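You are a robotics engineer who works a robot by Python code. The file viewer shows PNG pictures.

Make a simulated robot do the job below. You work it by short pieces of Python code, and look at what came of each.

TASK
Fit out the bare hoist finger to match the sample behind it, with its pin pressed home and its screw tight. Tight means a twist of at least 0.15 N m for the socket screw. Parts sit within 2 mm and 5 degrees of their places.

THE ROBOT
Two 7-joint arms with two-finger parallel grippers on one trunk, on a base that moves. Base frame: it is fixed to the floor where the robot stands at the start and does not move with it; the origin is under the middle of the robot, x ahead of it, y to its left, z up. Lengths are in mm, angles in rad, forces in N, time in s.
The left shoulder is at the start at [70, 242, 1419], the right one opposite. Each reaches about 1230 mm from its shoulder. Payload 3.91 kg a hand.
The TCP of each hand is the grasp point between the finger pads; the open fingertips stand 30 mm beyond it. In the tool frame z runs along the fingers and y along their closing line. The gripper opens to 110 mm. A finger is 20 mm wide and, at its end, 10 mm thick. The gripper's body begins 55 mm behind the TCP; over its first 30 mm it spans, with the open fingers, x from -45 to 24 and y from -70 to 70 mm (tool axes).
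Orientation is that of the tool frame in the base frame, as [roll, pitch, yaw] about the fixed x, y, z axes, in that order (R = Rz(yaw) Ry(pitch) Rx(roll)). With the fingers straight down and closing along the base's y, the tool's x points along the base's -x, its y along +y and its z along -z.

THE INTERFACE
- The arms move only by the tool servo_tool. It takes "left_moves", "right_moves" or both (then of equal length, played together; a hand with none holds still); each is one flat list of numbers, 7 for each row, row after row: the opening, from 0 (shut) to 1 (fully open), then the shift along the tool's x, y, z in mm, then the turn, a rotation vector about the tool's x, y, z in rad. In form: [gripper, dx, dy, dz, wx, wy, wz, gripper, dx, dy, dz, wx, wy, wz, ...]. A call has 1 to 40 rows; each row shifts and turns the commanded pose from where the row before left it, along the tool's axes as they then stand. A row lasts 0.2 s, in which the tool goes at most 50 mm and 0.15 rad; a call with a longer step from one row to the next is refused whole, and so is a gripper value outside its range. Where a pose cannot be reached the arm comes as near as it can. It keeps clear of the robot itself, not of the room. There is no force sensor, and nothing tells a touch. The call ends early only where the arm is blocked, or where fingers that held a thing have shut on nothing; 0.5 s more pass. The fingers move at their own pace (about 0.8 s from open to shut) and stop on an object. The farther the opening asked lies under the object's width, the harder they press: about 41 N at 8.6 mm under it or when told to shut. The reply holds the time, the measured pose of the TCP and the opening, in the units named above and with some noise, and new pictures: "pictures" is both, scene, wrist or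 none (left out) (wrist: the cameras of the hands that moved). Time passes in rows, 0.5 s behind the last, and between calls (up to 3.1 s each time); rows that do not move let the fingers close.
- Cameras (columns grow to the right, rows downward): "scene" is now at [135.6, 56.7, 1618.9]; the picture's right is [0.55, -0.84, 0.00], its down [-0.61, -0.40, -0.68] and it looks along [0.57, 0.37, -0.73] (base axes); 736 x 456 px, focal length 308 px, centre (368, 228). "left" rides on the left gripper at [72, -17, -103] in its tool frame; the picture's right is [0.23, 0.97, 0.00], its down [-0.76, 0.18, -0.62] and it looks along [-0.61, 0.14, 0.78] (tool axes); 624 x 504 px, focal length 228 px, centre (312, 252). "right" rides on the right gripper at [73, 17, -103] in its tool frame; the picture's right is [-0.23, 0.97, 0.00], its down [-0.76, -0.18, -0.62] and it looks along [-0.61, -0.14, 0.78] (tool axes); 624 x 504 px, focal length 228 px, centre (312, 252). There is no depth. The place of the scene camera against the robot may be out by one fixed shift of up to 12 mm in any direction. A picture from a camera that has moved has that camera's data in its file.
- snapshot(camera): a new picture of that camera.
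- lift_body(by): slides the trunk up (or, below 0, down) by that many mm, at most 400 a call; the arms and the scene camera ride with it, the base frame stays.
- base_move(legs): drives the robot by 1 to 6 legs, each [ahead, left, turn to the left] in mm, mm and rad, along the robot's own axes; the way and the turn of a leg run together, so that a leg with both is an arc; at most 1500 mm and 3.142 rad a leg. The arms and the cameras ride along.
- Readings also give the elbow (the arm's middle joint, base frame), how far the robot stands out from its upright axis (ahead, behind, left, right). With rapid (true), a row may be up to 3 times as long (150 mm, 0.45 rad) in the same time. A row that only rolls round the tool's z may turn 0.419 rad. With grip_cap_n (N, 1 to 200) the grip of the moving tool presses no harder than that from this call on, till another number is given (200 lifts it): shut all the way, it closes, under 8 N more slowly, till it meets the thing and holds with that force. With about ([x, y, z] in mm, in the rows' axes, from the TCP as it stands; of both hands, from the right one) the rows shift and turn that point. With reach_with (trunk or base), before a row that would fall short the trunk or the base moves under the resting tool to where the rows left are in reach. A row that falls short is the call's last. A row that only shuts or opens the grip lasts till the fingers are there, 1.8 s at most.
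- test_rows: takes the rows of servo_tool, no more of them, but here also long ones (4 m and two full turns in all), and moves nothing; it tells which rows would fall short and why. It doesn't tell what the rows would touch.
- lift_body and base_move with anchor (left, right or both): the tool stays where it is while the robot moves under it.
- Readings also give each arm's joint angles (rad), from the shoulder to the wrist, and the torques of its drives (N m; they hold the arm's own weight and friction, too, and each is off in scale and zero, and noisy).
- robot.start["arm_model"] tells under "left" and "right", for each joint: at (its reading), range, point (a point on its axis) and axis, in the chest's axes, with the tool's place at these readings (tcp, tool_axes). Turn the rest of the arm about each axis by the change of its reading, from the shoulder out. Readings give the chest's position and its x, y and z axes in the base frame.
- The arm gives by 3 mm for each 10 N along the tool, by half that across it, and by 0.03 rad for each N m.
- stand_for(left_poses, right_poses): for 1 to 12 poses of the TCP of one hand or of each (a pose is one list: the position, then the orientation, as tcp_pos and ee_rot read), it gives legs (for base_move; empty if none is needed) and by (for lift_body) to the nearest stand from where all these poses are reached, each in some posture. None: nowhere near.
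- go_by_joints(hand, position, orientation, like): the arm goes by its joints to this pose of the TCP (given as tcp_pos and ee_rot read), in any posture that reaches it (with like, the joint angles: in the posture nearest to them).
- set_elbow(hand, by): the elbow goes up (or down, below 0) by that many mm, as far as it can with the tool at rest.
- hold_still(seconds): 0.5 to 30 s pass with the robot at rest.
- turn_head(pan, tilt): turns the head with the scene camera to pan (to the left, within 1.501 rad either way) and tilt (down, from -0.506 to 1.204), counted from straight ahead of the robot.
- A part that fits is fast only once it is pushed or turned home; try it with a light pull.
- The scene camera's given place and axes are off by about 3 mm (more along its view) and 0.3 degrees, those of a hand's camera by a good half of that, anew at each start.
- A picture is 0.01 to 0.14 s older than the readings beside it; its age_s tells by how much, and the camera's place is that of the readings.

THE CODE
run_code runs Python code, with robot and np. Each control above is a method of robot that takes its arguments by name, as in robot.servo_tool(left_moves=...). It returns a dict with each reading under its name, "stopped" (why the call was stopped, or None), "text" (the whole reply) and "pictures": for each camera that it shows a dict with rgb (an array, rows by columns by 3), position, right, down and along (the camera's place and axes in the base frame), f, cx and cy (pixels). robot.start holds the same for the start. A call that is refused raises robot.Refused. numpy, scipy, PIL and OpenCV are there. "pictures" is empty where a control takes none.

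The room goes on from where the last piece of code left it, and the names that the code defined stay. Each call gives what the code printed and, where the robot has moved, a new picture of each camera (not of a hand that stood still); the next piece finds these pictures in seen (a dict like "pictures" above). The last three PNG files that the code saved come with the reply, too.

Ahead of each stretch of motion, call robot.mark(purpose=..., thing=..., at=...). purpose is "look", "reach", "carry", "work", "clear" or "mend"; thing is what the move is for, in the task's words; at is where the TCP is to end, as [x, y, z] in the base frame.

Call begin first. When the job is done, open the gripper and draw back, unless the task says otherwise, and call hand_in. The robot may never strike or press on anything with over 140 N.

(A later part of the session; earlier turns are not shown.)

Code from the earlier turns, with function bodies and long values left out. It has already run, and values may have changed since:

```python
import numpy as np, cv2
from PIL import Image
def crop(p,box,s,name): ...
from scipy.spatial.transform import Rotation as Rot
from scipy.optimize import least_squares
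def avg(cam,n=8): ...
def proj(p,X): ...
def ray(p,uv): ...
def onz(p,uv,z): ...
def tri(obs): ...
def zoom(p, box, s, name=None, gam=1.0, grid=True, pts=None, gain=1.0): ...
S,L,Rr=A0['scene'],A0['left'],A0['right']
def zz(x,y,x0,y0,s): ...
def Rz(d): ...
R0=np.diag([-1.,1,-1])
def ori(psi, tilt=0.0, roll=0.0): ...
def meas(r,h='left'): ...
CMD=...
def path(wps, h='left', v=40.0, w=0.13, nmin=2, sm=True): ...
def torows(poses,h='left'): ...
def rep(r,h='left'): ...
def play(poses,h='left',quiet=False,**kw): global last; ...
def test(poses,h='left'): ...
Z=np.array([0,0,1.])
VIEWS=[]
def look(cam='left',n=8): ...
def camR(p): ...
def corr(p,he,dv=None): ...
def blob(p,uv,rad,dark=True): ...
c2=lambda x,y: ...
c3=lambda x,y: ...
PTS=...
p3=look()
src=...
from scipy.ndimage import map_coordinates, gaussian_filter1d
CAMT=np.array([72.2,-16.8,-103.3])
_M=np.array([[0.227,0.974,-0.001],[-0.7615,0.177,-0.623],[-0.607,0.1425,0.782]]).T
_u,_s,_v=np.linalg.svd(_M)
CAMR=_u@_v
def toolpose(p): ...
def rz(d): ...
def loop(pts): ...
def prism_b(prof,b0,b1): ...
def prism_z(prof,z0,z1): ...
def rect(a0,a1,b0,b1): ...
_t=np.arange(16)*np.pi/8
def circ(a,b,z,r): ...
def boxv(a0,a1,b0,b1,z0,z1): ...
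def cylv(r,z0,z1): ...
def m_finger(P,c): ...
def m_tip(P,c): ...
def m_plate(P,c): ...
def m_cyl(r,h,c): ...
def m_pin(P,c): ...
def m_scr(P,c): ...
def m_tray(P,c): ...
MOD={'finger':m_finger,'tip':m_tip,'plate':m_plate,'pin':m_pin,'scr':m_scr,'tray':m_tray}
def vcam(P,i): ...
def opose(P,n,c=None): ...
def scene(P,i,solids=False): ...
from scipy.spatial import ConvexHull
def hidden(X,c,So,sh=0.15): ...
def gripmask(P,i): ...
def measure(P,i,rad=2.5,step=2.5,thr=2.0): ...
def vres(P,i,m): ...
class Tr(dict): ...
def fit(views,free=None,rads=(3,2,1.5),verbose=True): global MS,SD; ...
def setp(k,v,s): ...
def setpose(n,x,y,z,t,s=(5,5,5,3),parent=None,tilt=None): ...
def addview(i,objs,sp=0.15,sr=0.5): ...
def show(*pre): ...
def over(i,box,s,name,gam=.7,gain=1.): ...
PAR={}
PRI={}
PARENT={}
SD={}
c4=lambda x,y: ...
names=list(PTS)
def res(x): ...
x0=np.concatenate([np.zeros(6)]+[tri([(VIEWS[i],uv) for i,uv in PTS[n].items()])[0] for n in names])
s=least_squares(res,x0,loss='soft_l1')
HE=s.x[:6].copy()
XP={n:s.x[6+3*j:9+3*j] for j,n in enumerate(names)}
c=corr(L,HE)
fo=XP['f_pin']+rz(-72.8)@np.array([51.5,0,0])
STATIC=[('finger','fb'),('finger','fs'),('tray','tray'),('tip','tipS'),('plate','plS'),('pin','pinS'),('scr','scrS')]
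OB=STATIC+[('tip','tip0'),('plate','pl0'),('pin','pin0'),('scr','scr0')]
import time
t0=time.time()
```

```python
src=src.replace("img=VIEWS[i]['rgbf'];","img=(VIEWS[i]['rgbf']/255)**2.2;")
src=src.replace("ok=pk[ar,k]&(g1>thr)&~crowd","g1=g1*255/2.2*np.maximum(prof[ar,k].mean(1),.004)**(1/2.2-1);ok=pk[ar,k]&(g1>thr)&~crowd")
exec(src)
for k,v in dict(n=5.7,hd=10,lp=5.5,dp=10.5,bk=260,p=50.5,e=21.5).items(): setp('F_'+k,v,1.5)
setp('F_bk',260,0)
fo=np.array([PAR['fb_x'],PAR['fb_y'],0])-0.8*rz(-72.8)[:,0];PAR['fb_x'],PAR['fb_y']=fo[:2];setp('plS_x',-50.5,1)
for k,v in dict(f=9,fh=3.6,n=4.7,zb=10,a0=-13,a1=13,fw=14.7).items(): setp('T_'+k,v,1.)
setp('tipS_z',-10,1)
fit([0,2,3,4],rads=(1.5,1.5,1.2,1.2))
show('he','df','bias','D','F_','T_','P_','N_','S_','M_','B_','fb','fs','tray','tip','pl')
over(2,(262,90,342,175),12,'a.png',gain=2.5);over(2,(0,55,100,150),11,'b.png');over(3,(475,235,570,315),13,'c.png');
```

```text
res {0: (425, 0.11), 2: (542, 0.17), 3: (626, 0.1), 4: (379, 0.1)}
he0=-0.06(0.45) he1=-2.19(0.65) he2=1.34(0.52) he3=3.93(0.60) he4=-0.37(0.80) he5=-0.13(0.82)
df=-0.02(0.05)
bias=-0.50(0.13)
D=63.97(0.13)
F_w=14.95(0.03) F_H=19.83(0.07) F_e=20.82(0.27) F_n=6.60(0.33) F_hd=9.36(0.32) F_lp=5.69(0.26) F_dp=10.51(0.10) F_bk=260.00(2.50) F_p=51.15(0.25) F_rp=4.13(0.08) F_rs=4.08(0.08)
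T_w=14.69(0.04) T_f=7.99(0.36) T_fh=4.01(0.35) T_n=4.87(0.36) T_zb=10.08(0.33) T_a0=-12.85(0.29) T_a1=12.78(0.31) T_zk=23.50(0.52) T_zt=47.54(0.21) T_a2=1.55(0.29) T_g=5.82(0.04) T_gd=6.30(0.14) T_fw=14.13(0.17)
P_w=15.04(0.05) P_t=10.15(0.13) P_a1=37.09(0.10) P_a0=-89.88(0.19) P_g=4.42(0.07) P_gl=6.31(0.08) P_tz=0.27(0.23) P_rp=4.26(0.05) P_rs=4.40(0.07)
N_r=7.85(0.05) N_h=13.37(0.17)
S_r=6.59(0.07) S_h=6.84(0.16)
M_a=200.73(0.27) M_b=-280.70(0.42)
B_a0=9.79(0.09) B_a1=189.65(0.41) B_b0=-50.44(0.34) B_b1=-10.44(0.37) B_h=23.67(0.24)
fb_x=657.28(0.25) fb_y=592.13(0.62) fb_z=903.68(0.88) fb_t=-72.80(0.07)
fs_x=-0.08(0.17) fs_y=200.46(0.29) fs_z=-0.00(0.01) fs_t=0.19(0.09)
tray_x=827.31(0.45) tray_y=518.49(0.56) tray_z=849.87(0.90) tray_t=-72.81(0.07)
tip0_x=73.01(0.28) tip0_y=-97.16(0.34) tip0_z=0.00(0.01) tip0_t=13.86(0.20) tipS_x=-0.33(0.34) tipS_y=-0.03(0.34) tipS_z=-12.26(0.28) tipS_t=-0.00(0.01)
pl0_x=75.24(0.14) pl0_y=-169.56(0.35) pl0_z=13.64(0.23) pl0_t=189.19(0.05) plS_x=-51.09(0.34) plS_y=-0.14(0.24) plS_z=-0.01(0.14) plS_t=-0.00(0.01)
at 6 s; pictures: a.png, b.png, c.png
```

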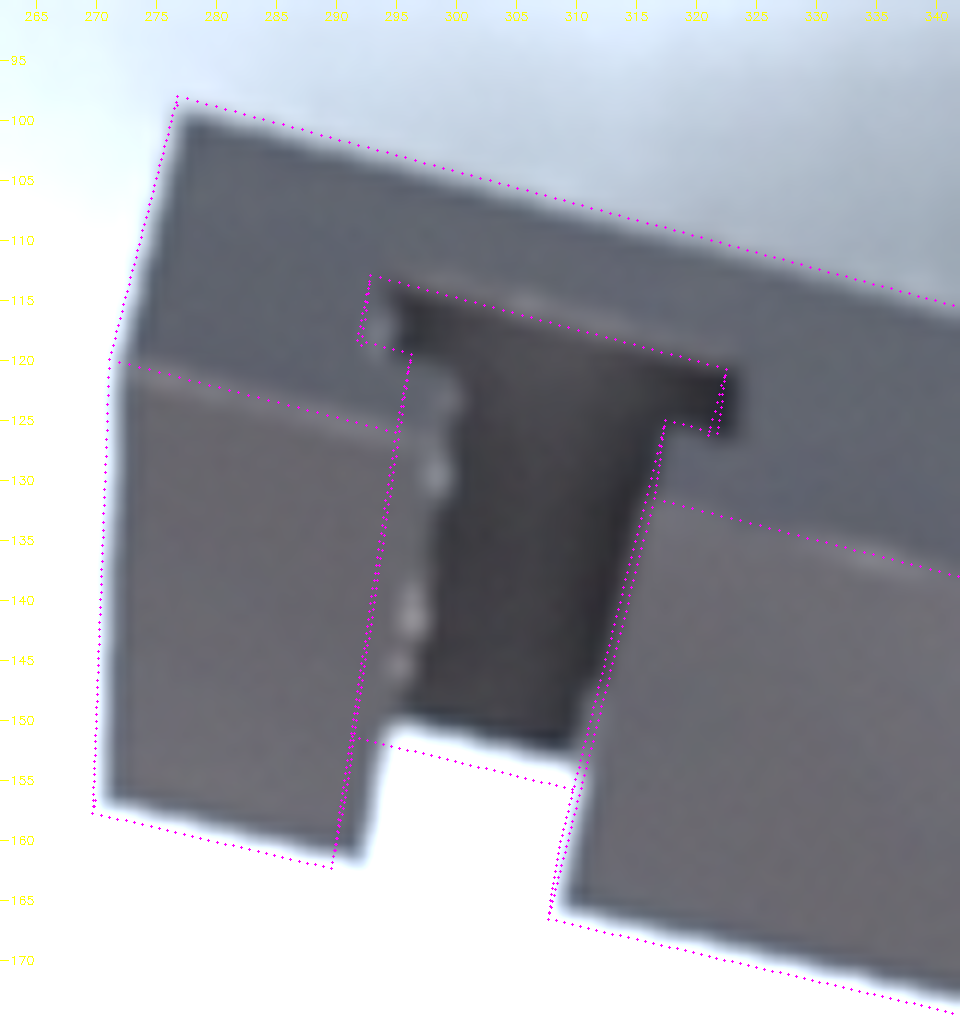

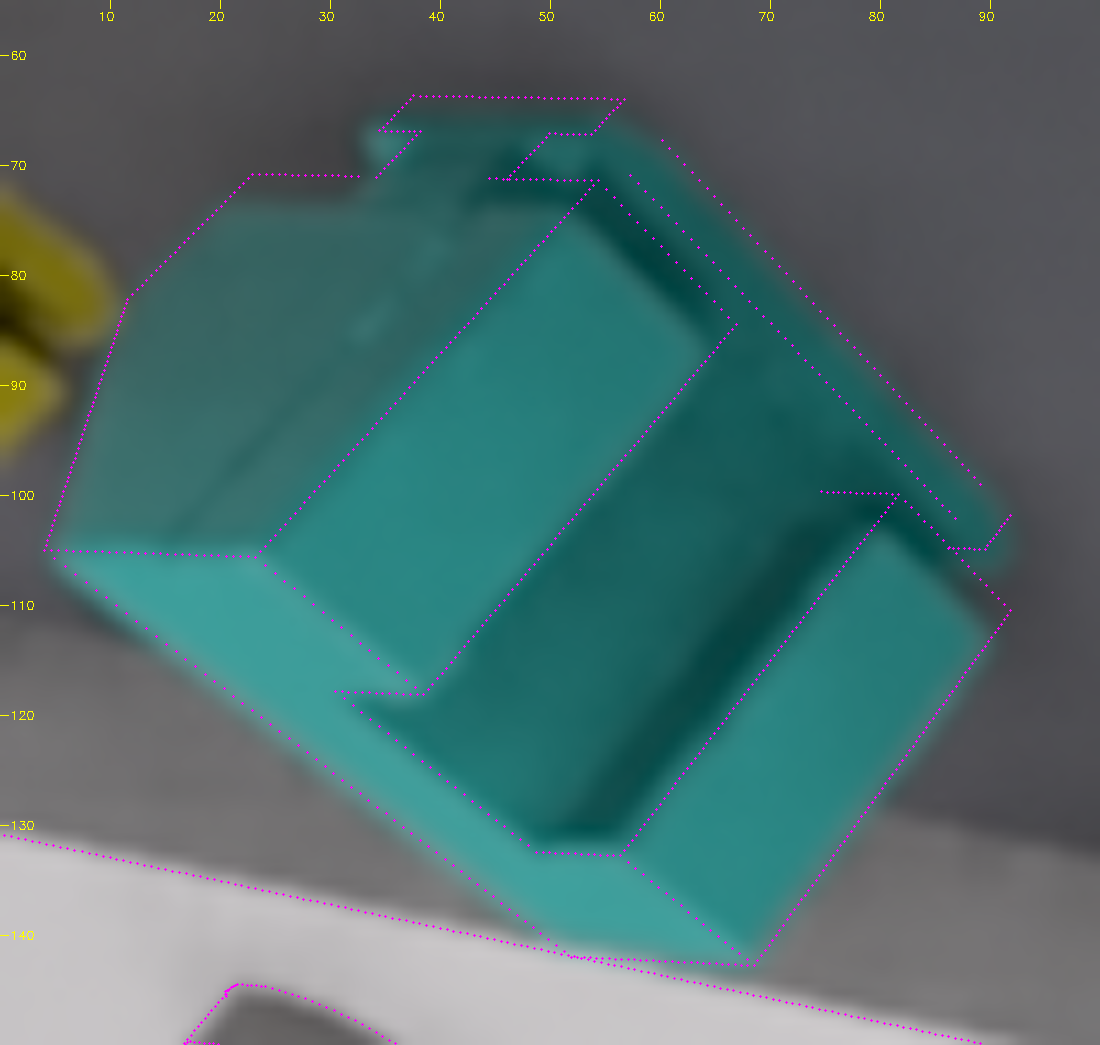

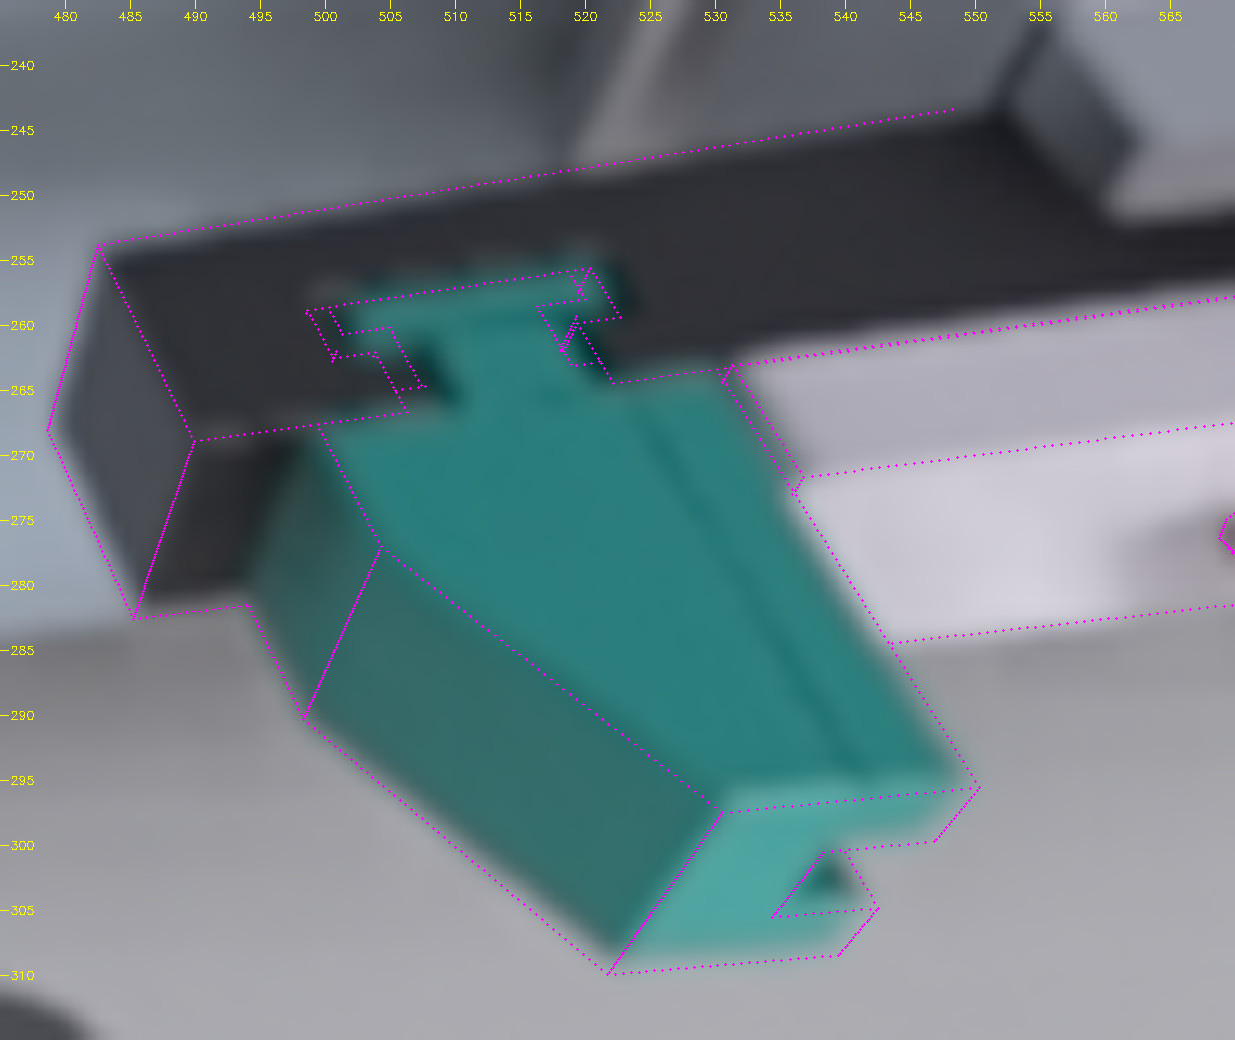

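```python
src=src.replace("E=loop([(a,b,0) for a,b in rect(0,P['M_a'],P['M_b'],0)]);So=[]","E=prism_z(rect(0,P['M_a'],P['M_b'],0),-2,0)[:8];So=[]\n    out=[c[1]<P['M_b'],c[0]>P['M_a'],c[1]>0,c[0]<0];E=[E[j] if out[j] else E[j+4] for j in range(4)]")
exec(src)
for k,v in dict(n=5.6,hd=9.4,lp=5.7,dp=11.3,p=50.1,e=21.9).items(): setp('F_'+k,v,1.)
fo=np.array([PAR['fb_x'],PAR['fb_y'],0])-1.05*rz(-72.8)[:,0];PAR['fb_x'],PAR['fb_y']=fo[:2];setp('plS_x',-50.1,1)
for k,v in dict(f=8.4,fh=4,n=4.6,zb=10.8,a0=-13,a1=13,fw=14.7,zt=45.9,zk=22).items(): setp('T_'+k,v,1.)
setp('tipS_z',-10.7,1);PAR['tipS_x']=0
PAR['tray_z']+=1.65
for k in ['pl0_z','pin0_z','scr0_z','B_h','R1_h','R2_h','Q_h']: PAR[k]-=1.65
setp('tip0_z',0,.3)
fit([0,2,3,4],rads=(1.5,1.5,1.2,1.2))
show('he','df','bias','D','F_','T_','P_','N_','S_','M_','B_','R','Q','fb','fs','tray','tip','pl','pin','scr')
over(2,(262,90,342,175),12,'a.png',gain=2.5);over(2,(0,55,100,150),11,'b.png');over(3,(475,235,570,315),13,'c.png');
```

```text
res {0: (423, 0.09), 2: (560, 0.16), 3: (649, 0.1), 4: (377, 0.09)}
he0=0.09(0.44) he1=-1.84(0.66) he2=1.33(0.52) he3=4.20(0.59) he4=-0.74(0.81) he5=0.06(0.83)
df=-0.03(0.05)
bias=-0.58(0.13)
D=64.09(0.12)
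F_w=14.99(0.03) F_H=19.85(0.07) F_e=22.00(0.09) F_n=5.27(0.09) F_hd=8.88(0.22) F_lp=5.45(0.20) F_dp=11.12(0.13) F_bk=260.00(2.50) F_p=50.23(0.14) F_rp=4.14(0.08) F_rs=4.08(0.08)
T_w=14.72(0.04) T_f=8.35(0.21) T_fh=5.24(0.16) T_n=4.31(0.32) T_zb=12.22(0.21) T_a0=-11.89(0.20) T_a1=13.84(0.23) T_zk=22.83(0.44) T_zt=46.60(0.19) T_a2=2.54(0.21) T_g=5.81(0.04) T_gd=6.30(0.14) T_fw=15.19(0.13)
P_w=15.04(0.05) P_t=10.20(0.13) P_a1=37.11(0.09) P_a0=-89.96(0.18) P_g=4.44(0.07) P_gl=6.33(0.08) P_tz=0.28(0.23) P_rp=4.28(0.05) P_rs=4.43(0.07)
N_r=7.86(0.05) N_h=13.42(0.17)
S_r=6.60(0.07) S_h=6.88(0.17)
M_a=200.25(0.25) M_b=-280.34(0.39)
B_a0=9.79(0.09) B_a1=189.87(0.39) B_b0=-50.10(0.32) B_b1=-10.09(0.35) B_h=23.05(0.20)
R1_a0=63.61(0.16) R1_a1=73.07(0.16) R1_b0=-269.29(0.43) R1_b1=-141.51(0.34) R1_h=13.07(0.29) R2_a0=125.94(0.40) R2_a1=135.86(0.43) R2_b0=-270.06(0.52) R2_b1=-141.72(0.48) R2_h=11.95(0.51)
Q_a0=10.35(0.23) Q_a1=63.29(0.26) Q_b0=-270.52(0.39) Q_b1=-220.39(0.36) Q_h=11.36(0.23)
fb_x=657.26(0.25) fb_y=593.47(0.48) fb_z=903.61(0.87) fb_t=-72.82(0.07)
fs_x=0.05(0.17) fs_y=200.43(0.28) fs_z=0.00(0.01) fs_t=0.12(0.09)
tray_x=827.32(0.42) tray_y=518.32(0.56) tray_z=850.45(0.89) tray_t=-72.81(0.07)
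tip0_x=72.05(0.22) tip0_y=-97.14(0.32) tip0_z=0.41(0.20) tip0_t=13.88(0.18) tipS_x=-0.09(0.25) tipS_y=-0.03(0.36) tipS_z=-11.90(0.26) tipS_t=-0.00(0.01)
pl0_x=75.24(0.14) pl0_y=-169.37(0.33) pl0_z=13.03(0.21) pl0_t=189.18(0.05) plS_x=-50.11(0.27) plS_y=-0.09(0.25) plS_z=0.05(0.14) plS_t=-0.00(0.01)
pin0_x=60.14(0.19) pin0_y=-29.97(0.38) pin0_z=22.68(0.31) pin0_t=0.00(0.00) pinS_x=0.07(0.23) pinS_y=-0.02(0.24) pinS_z=10.27(0.21) pinS_t=0.00(0.00)
scr0_x=140.38(0.33) scr0_y=-29.81(0.39) scr0_z=22.90(0.31) scr0_t=0.00(0.00) scrS_x=-64.51(0.36) scrS_y=-0.11(0.27) scrS_z=10.31(0.26) scrS_t=0.00(0.00)
at 6 s; pictures: a.png, b.png, c.png
```

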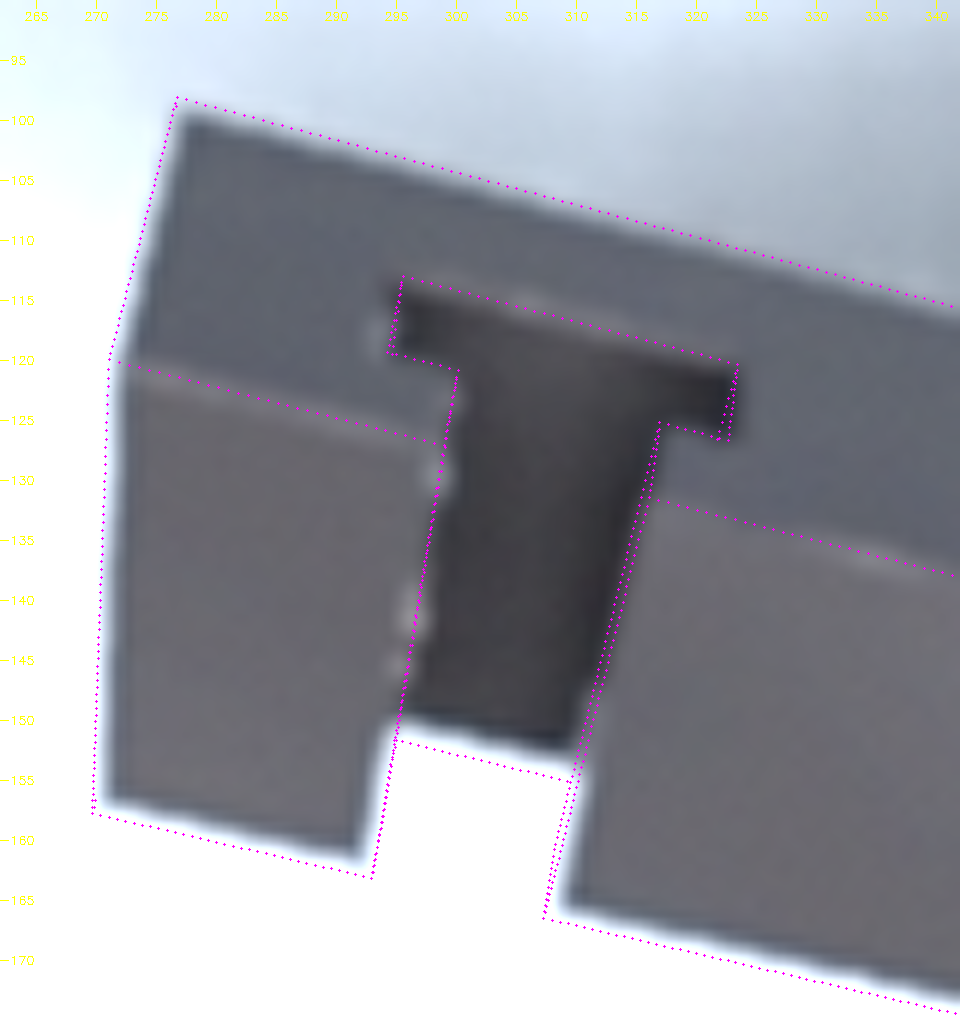

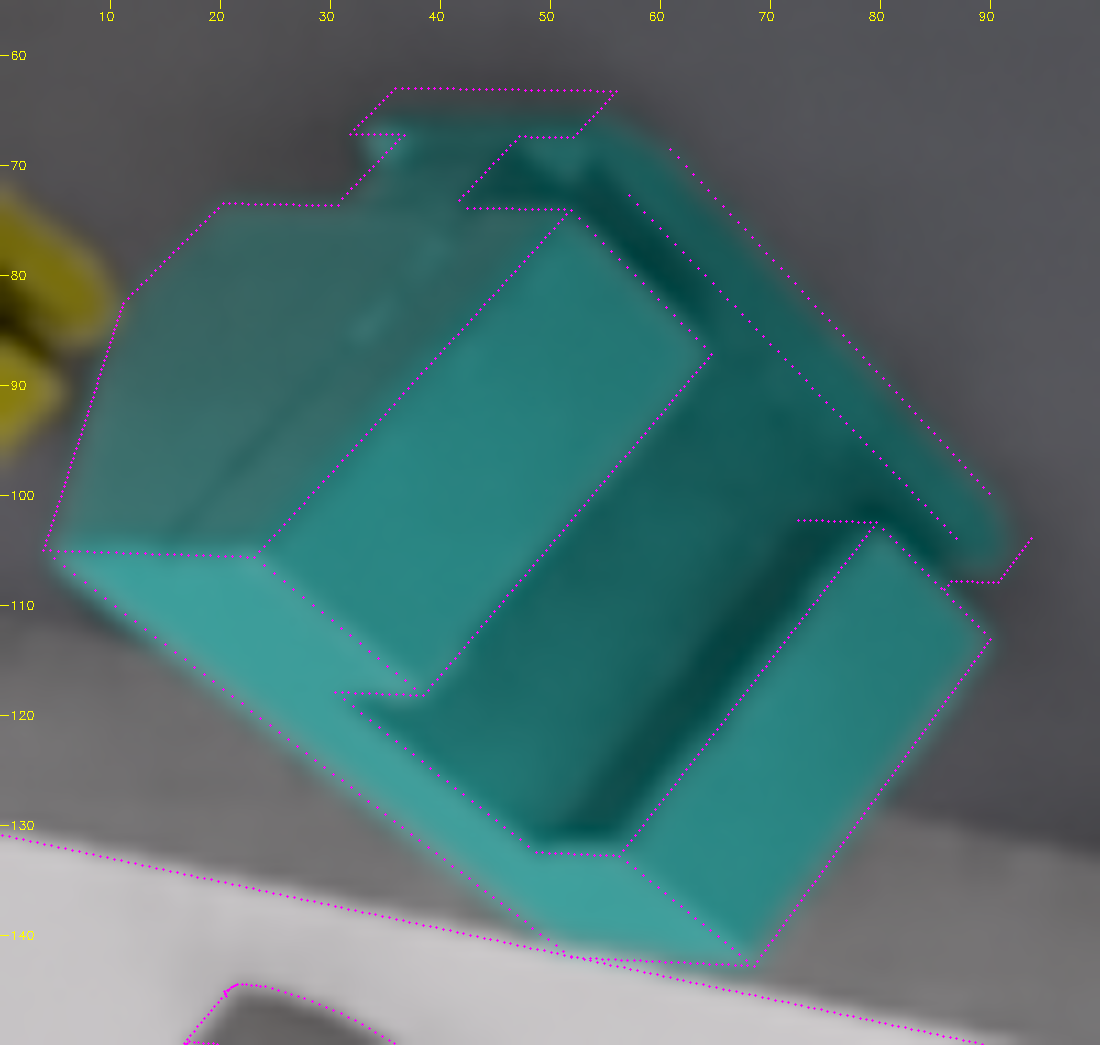

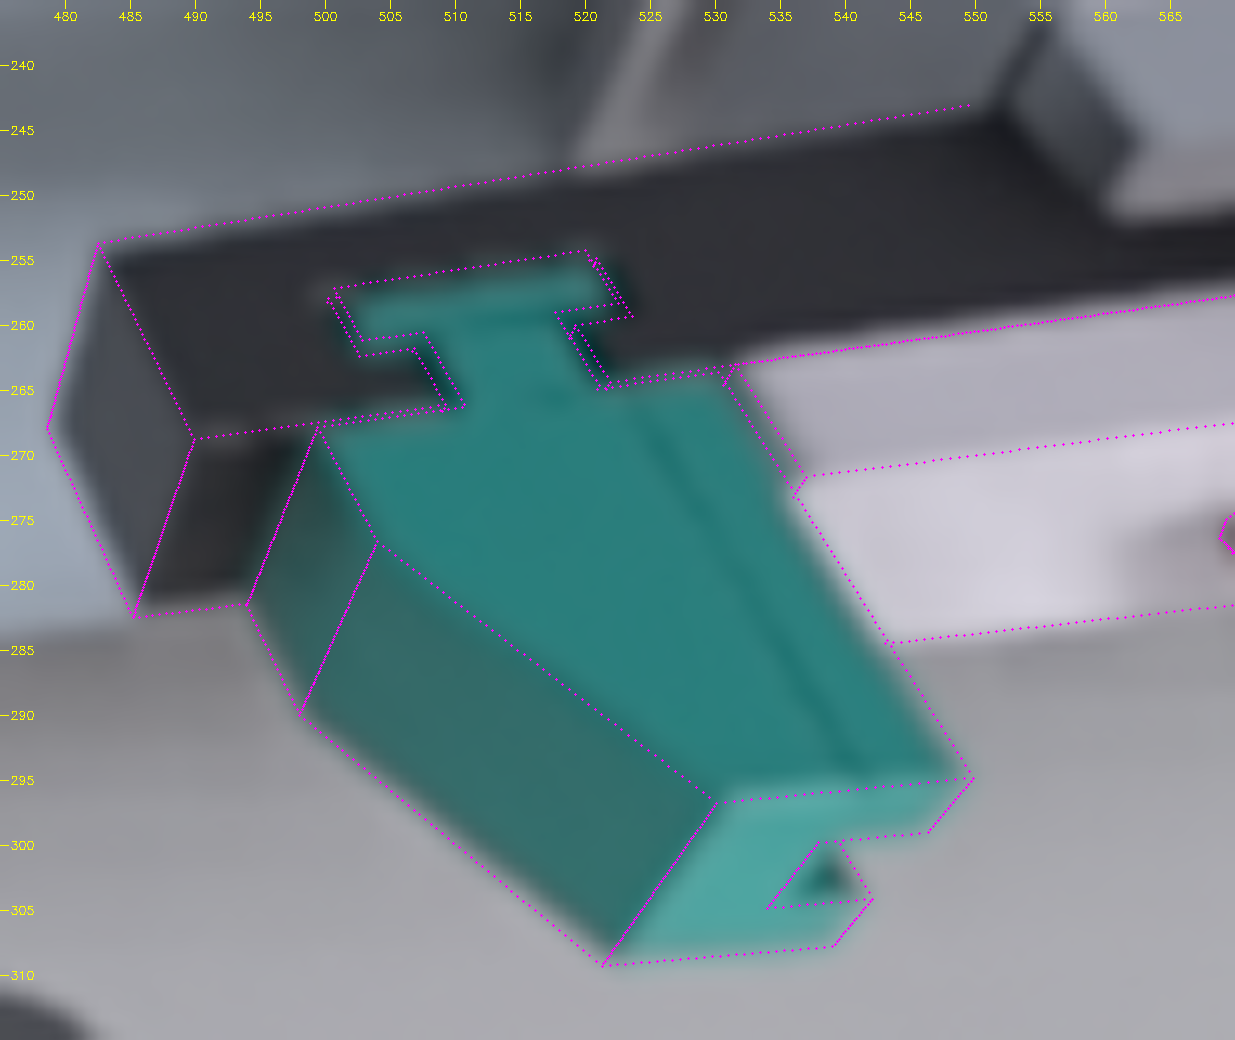

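```python
def camt():
    o=[];q=[];seen_=set()
    for p in VIEWS:
        if p['cam']=='left' and p['r']['time_s'] not in seen_:
            seen_.add(p['r']['time_s']);pp,RR=meas(p['r']);R=camR(p)@CAMR.T
            o.append(R.T@(p['position']-pp));q.append(1e3*Rot.from_matrix(R.T@RR).as_rotvec())
    print('camT',np.mean(o,0),np.std(o,0),'rot',np.mean(q,0),np.std(q,0),len(o));return np.array(o),np.array(q)
camt()
def offs(i=-1):
    p=VIEWS[i];tp,tR=toolpose(p);return tp-p['cmd'][0],tR@p['cmd'][1].T
for i in (0,2,3,4): o=offs(i);print(o[0],1e3*Rot.from_matrix(o[1]).as_rotvec())
def aim(pos,R,g,i=-1):
    d,Q=offs(i);return (np.array(pos,float)-d,Q.T@R,g)
t,R=opose(PAR,'tip0');psi=PAR['tray_t']+PAR['tip0_t']
G=t+R@np.array([-2.5,0,47.5]);print(G,psi)
robot.mark(purpose='reach',thing='teal tip',at=G.round().tolist())
r=play(path([aim(G,ori(psi),0.40)],v=25))
p4=look();o=offs();print(o[0],1e3*Rot.from_matrix(o[1]).as_rotvec(),R.T@(toolpose(p4)[0]-G))
addview(5,OB);fit([0,2,3,4,5],rads=(2,1.5,1.2))
show('he','bias','D','F_','T_','P_','fb','tray','tip','v5')
over(5,(240,150,400,300),8,'a.png');
```

```text
camT [  71.747  -16.057 -103.878] [0.571 0.258 0.125] rot [-0.566  0.559  0.42 ] [1.084 1.436 0.099] 4
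[1.234 0.992 0.769] [-0.503  0.318  1.99 ]
[ 0.595 -0.967  2.8  ] [ 2.431 -1.214  3.101]
[-1.48   1.708  1.312] [-0.152  4.102  0.572]
[-1.627  1.757  2.901] [-1.793 -0.167  0.83 ]
[754.524 422.93  898.362] -58.92864393731483
t 7.4 stop None pos [753.8 422.3 896.2] err [-2.351  1.127  0.739] roterr(mrad) [-0.6 -0.2  0.7] open 43.7
   q [0.552, 0.843, -0.716, 1.63, 0.96, -1.576, -0.527] tau [35.96, 21.71, 12.05, 9.41, -0.4, -0.03, 0.04]
view 5
[-1.173  1.616  0.871] [-1.661  1.007  1.718] [ 0.356  0.316 -2.03 ]
res {0: (420, 0.09), 2: (593, 0.14), 3: (654, 0.09), 4: (375, 0.09), 5: (391, 0.11)}
he0=0.21(0.40) he1=-1.84(0.62) he2=1.63(0.51) he3=4.10(0.53) he4=-0.45(0.76) he5=-0.38(0.81)
bias=-0.49(0.11)
D=64.17(0.11)
F_w=14.99(0.03) F_H=19.88(0.07) F_e=22.05(0.10) F_n=5.32(0.09) F_hd=8.23(0.24) F_lp=5.60(0.22) F_dp=10.63(0.11) F_bk=260.00(2.50) F_p=50.22(0.14) F_rp=4.14(0.08) F_rs=4.09(0.08)
T_w=14.75(0.04) T_f=9.10(0.37) T_fh=5.36(0.15) T_n=4.75(0.54) T_zb=12.16(0.18) T_a0=-12.46(0.35) T_a1=13.35(0.36) T_zk=22.77(0.42) T_zt=46.65(0.16) T_a2=1.91(0.36) T_g=5.84(0.03) T_gd=6.23(0.12) T_fw=14.69(0.17)
P_w=15.08(0.03) P_t=10.18(0.09) P_a1=37.22(0.08) P_a0=-90.15(0.17) P_g=4.60(0.05) P_gl=6.30(0.05) P_tz=0.25(0.14) P_rp=4.28(0.04) P_rs=4.44(0.07)
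fb_x=657.53(0.22) fb_y=593.77(0.44) fb_z=903.23(0.84) fb_t=-72.79(0.07)
tray_x=827.79(0.37) tray_y=518.52(0.52) tray_z=849.96(0.84) tray_t=-72.79(0.06)
tip0_x=72.59(0.36) tip0_y=-97.04(0.27) tip0_z=0.59(0.18) tip0_t=14.01(0.16) tipS_x=0.46(0.35) tipS_y=0.03(0.36) tipS_z=-11.97(0.24) tipS_t=-0.00(0.01)
v5_0=-0.23(0.12) v5_1=-0.28(0.11) v5_2=0.31(0.10) v5_3=-0.55(0.39) v5_4=0.49(0.42) v5_5=0.22(0.34)
at 7 s; pictures: scene, left, a.png
```

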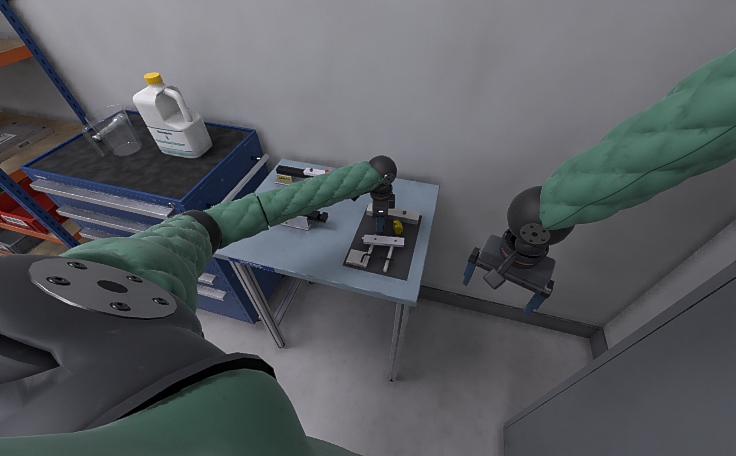

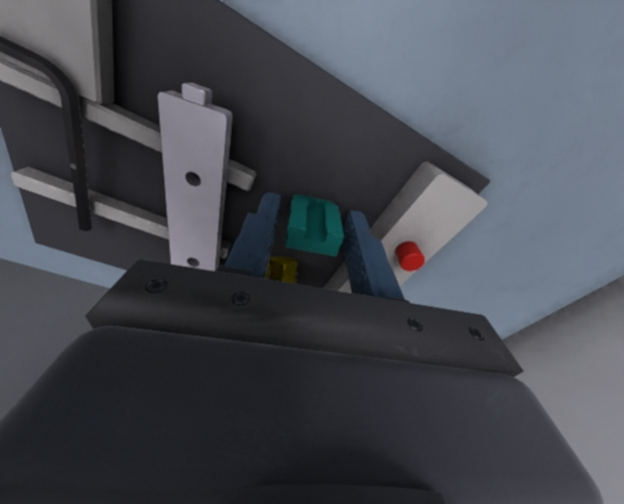

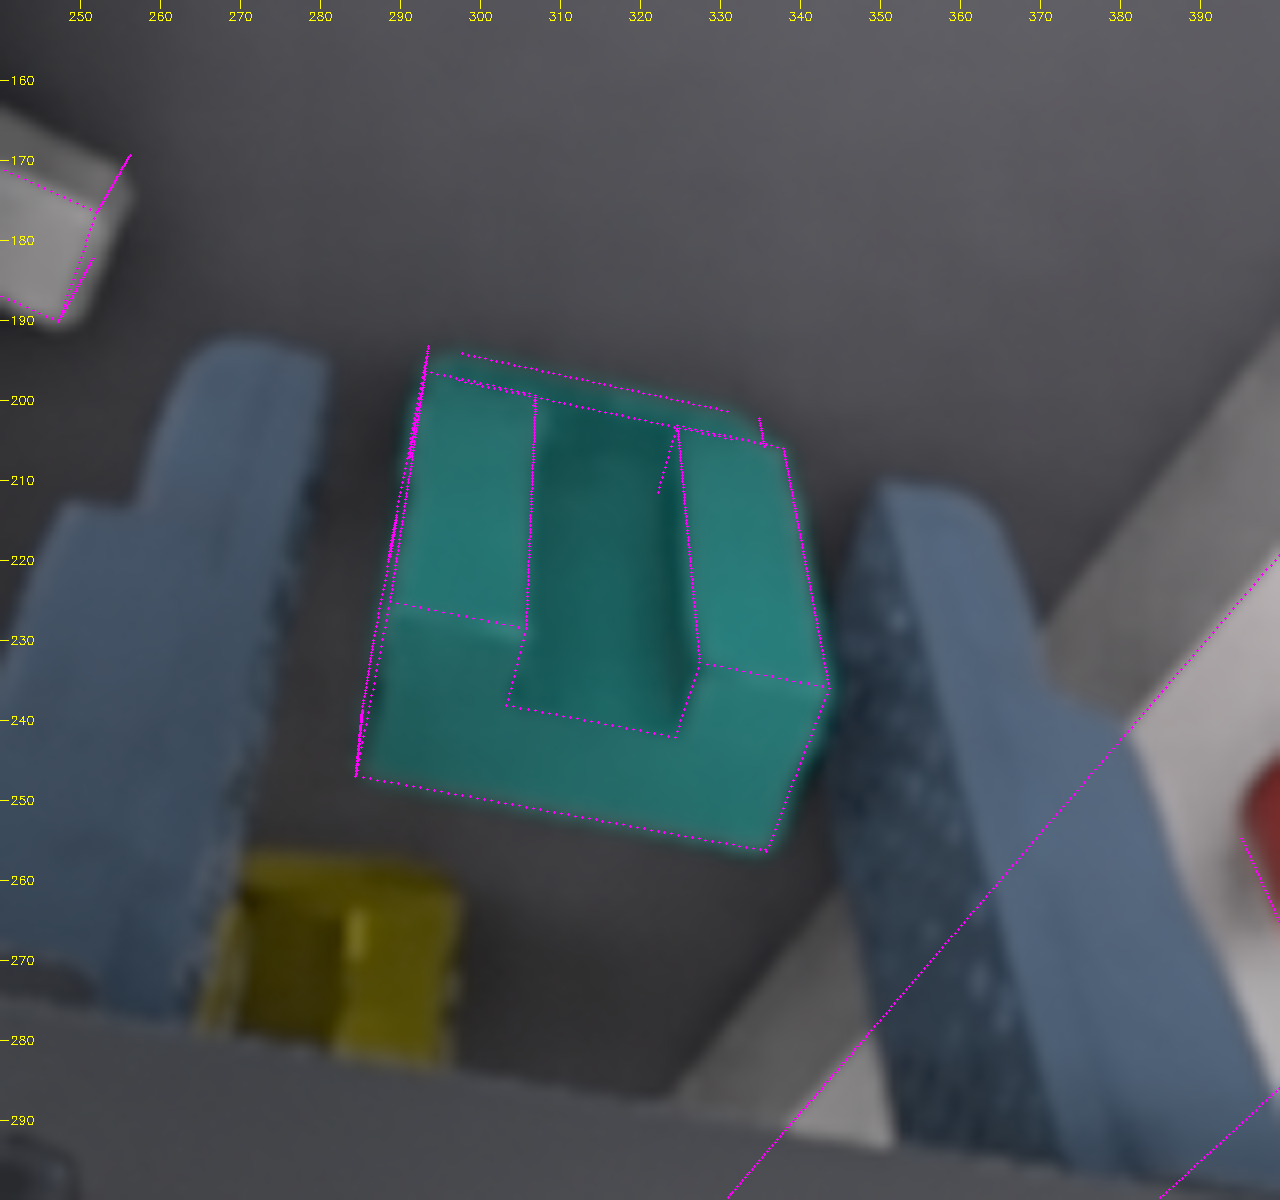

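```python
def grip(g,**kw): return play([[CMD['left'][0],CMD['left'][1],g]],**kw)
r=grip(0)
p5=look();o=offs();print(o[0],1e3*Rot.from_matrix(o[1]).as_rotvec())
def tohand(n_old,n_new,i,s=(1,1,.3,1),tilt=.3):
    c=vcam(PAR,i);t,R=opose(PAR,n_old,c);Rh=c['tR']@R0;t=Rh.T@(t-c['tp']);R=Rh.T@R
    yaw=np.degrees(np.arctan2(R[1,0],R[0,0]));rv=np.degrees(Rot.from_matrix(rz(yaw).T@R).as_rotvec())
    setpose(n_new,*t,yaw,s=s,parent='hand');setp(n_new+'_rx',rv[0],tilt);setp(n_new+'_ry',rv[1],tilt);show(n_new)
for k in ('R1_b1','R2_b1'): setp(k,-140,1)
setp('R1_a1',73.5,1)
REST=[('plate','pl0'),('pin','pin0'),('scr','scr0')]
addview(6,STATIC+REST+[('tip','tipH')]);tohand('tip0','tipH',6,s=(1,1,.15,1))
VS=[0,2,3,4,5,6];fit(VS,rads=(2,1.5,1.2));show('tipH','he','T_')
over(6,(240,150,400,300),8,'a.png');
```

```text
t 8.1 stop None pos [755.4 421.8 896.3] err [-0.751  0.627  0.839] roterr(mrad) [ 2.5 -5.3 -0.3] open 29.2
   q [0.55, 0.845, -0.716, 1.632, 0.955, -1.573, -0.527] tau [35.66, 22.08, 12.18, 9.11, -0.36, -0.01, -0.06]
view 6
[-1.21   2.17   1.224] [ 1.187 -4.854  0.925]
tipH_x=3.30(0.00) tipH_y=-0.34(0.00) tipH_z=-46.13(0.00) tipH_t=0.14(0.00) tipH_rx=-0.32(0.00) tipH_ry=-0.01(0.00)
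res {0: (424, 0.09), 2: (548, 0.14), 3: (660, 0.09), 4: (369, 0.1), 5: (395, 0.11), 6: (382, 0.1)}
tipH_x=2.74(0.42) tipH_y=0.76(0.28) tipH_z=-46.12(0.15) tipH_t=0.38(0.41) tipH_rx=-0.26(0.22) tipH_ry=0.09(0.20)
he0=0.25(0.26) he1=-1.89(0.38) he2=1.78(0.32) he3=3.89(0.48) he4=-0.58(0.70) he5=-0.55(0.74)
T_w=14.74(0.04) T_f=8.91(0.25) T_fh=5.40(0.13) T_n=5.72(0.44) T_zb=12.08(0.17) T_a0=-12.12(0.24) T_a1=13.65(0.27) T_zk=23.04(0.42) T_zt=46.78(0.15) T_a2=1.99(0.25) T_g=5.89(0.03) T_gd=5.97(0.11) T_fw=14.35(0.11)
at 8 s; pictures: scene, left, a.png
```

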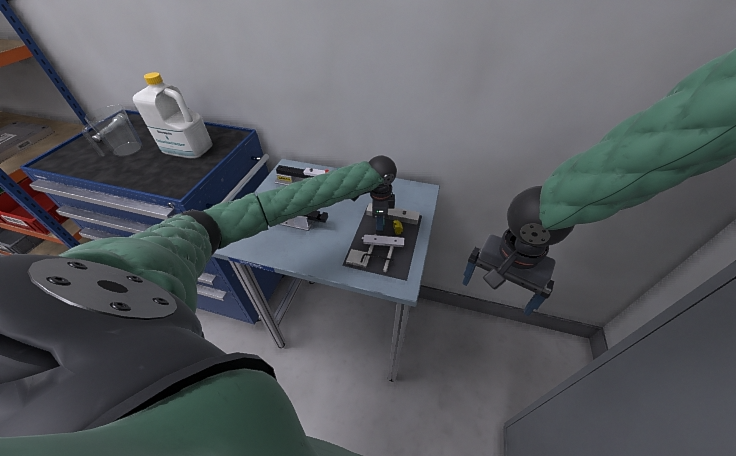

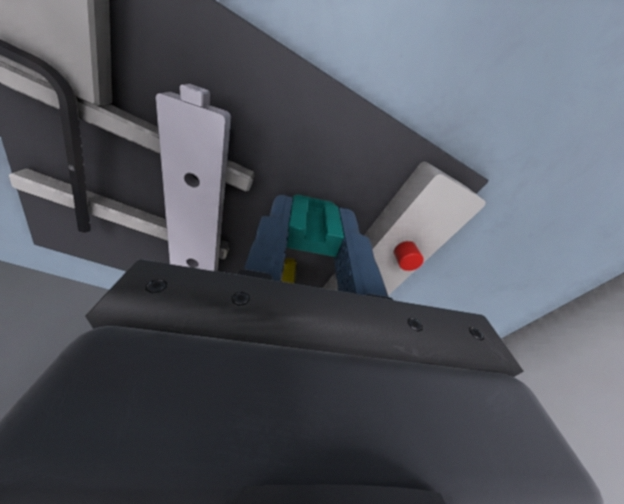

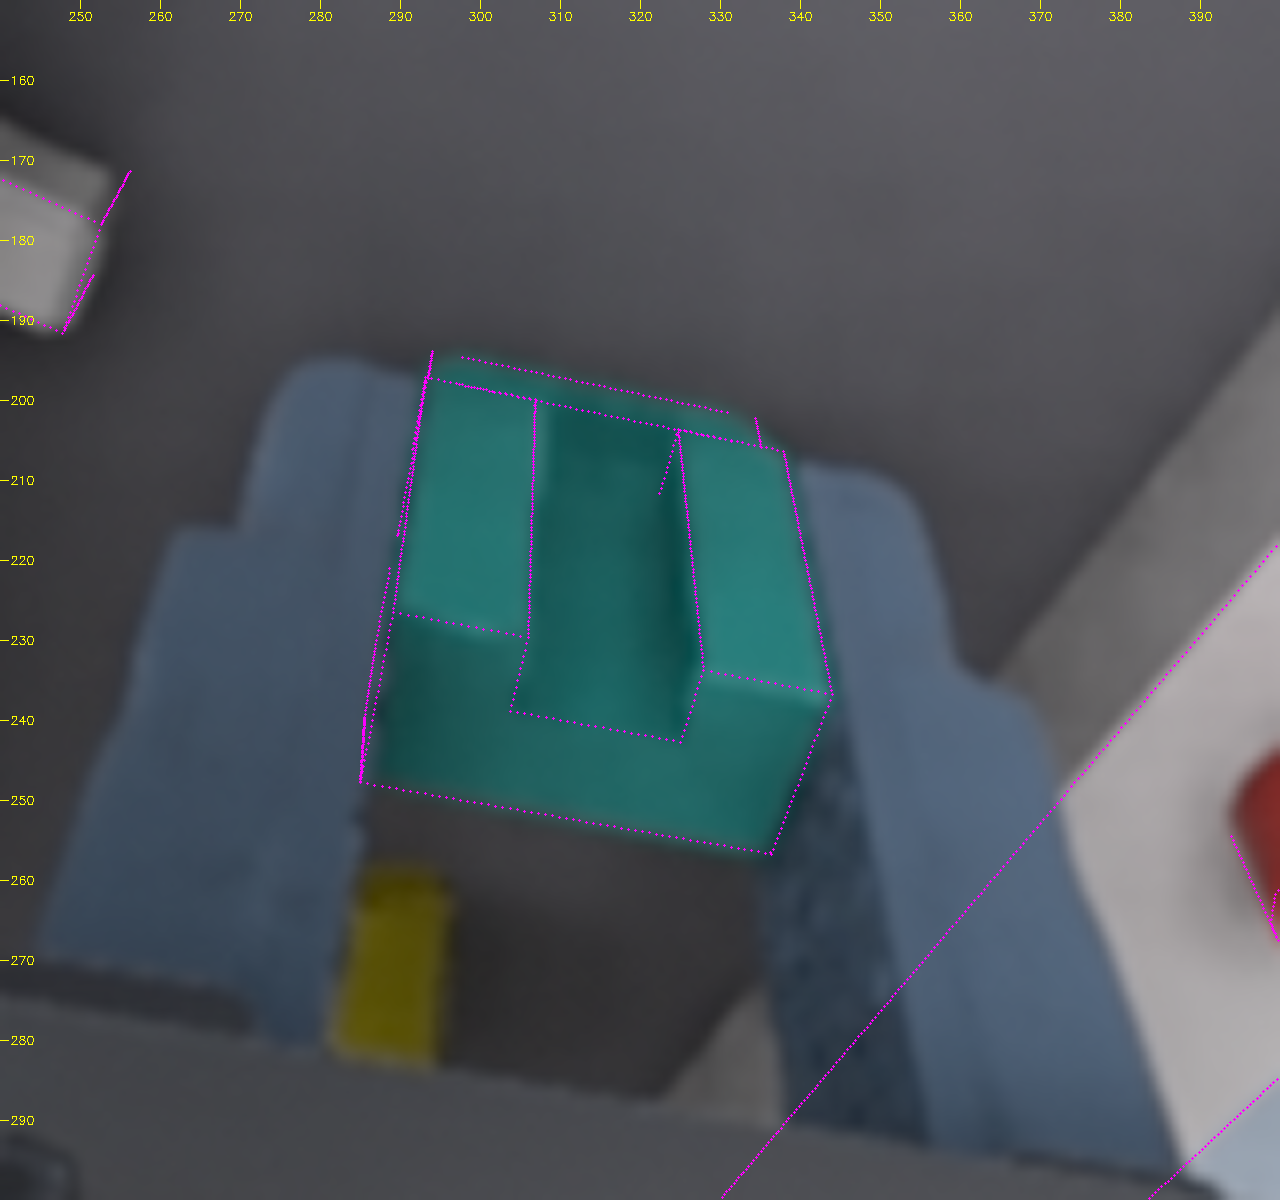

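```python
def local(n):
    t=np.array([PAR[n+'_x'],PAR[n+'_y'],PAR[n+'_z']]);R=rz(PAR[n+'_t'])
    if n+'_rx' in PAR: R=R@Rot.from_rotvec(np.radians([PAR[n+'_rx'],PAR[n+'_ry'],0])).as_matrix()
    return t,R
def tcp_for(nH,pos,yaw=0,frame='fb'):
    tf,Rf=opose(PAR,frame);th,Rh=local(nH);Rw=Rf@rz(yaw)@Rh.T
    return tf+Rf@np.array(pos,float)-Rw@th,Rw@R0
def where(nH,i,frame='fb'):
    t,R=opose(PAR,nH,vcam(PAR,i));tf,Rf=opose(PAR,frame)
    o=Rf.T@(t-tf),np.degrees(Rot.from_matrix(Rf.T@R).as_rotvec());print(nH,'in',frame,*o);return o
zT=-PAR['T_zb']+0.6
end=tcp_for('tipH',(0,0,zT))
robot.mark(purpose='carry',thing='teal tip',at=end[0].round().tolist())
c0=CMD['left'];Uf=opose(PAR,'fb')[1][:,0];Vf=opose(PAR,'fb')[1][:,1]
r=play(path([(c0[0]+20*Z-2*Uf,c0[1],0),(c0[0]+50*Z-25*Uf-10*Vf,c0[1],0),aim(*tcp_for('tipH',(65,-38,5),4),0),aim(*tcp_for('tipH',(10,-40,zT+2)),0),aim(*tcp_for('tipH',(0,-37,zT)),0)],v=30))
p6=look();o=offs();print(o[0],1e3*Rot.from_matrix(o[1]).as_rotvec())
addview(7,STATIC+REST+[('tip','tipH')]);VS.append(7);fit(VS,rads=(2.5,1.5,1.2));show('tipH','he','T_','F_','fb','v7')
where('tipH',7)
over(7,(240,110,440,290),7,'a.png',gain=1.5);over(7,(0,0,624,330),2,'b.png');
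```

```text
t 10.6 stop None pos [619.4 584.3 938. ] err [-2.408  1.237  1.535] roterr(mrad) [0.3 3.5 5.4] open 29.1
   q [0.291, 1.251, -0.6, 1.824, 1.19, -1.374, -0.843] tau [24.09, 35.31, 13.77, 5.8, -0.48, -0.17, -0.05]
view 7
[-3.038  0.438  3.258] [-0.134  4.764  3.698]
res {0: (446, 0.1), 2: (540, 0.14), 3: (662, 0.09), 4: (371, 0.09), 5: (394, 0.11), 6: (376, 0.1), 7: (125, 0.19)}
tipH_x=2.62(0.34) tipH_y=1.34(0.21) tipH_z=-46.18(0.15) tipH_t=0.09(0.30) tipH_rx=-0.19(0.19) tipH_ry=0.05(0.17)
he0=0.84(0.19) he1=-2.29(0.31) he2=1.71(0.29) he3=3.47(0.46) he4=0.17(0.54) he5=-2.09(0.58)
T_w=14.81(0.04) T_f=9.27(0.23) T_fh=5.30(0.13) T_n=6.02(0.43) T_zb=11.79(0.17) T_a0=-12.12(0.23) T_a1=13.57(0.25) T_zk=23.13(0.41) T_zt=46.79(0.15) T_a2=1.59(0.23) T_g=5.87(0.03) T_gd=5.58(0.10) T_fw=14.24(0.10)
F_w=15.04(0.02) F_H=19.91(0.07) F_e=21.96(0.09) F_n=5.20(0.09) F_hd=8.08(0.17) F_lp=5.29(0.20) F_dp=10.36(0.10) F_bk=260.00(2.50) F_p=50.36(0.13) F_rp=4.13(0.07) F_rs=4.10(0.08)
fb_x=657.40(0.16) fb_y=594.28(0.21) fb_z=902.69(0.41) fb_t=-72.68(0.05)
v7_0=0.26(0.13) v7_1=0.03(0.13) v7_2=-0.22(0.13) v7_3=-0.16(0.48) v7_4=0.55(0.42) v7_5=0.10(0.44)
tipH in fb [  1.467 -38.808  -9.387] [-0.512  0.044 -0.238]
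at 11 s; pictures: scene, left, a.png, b.png
```

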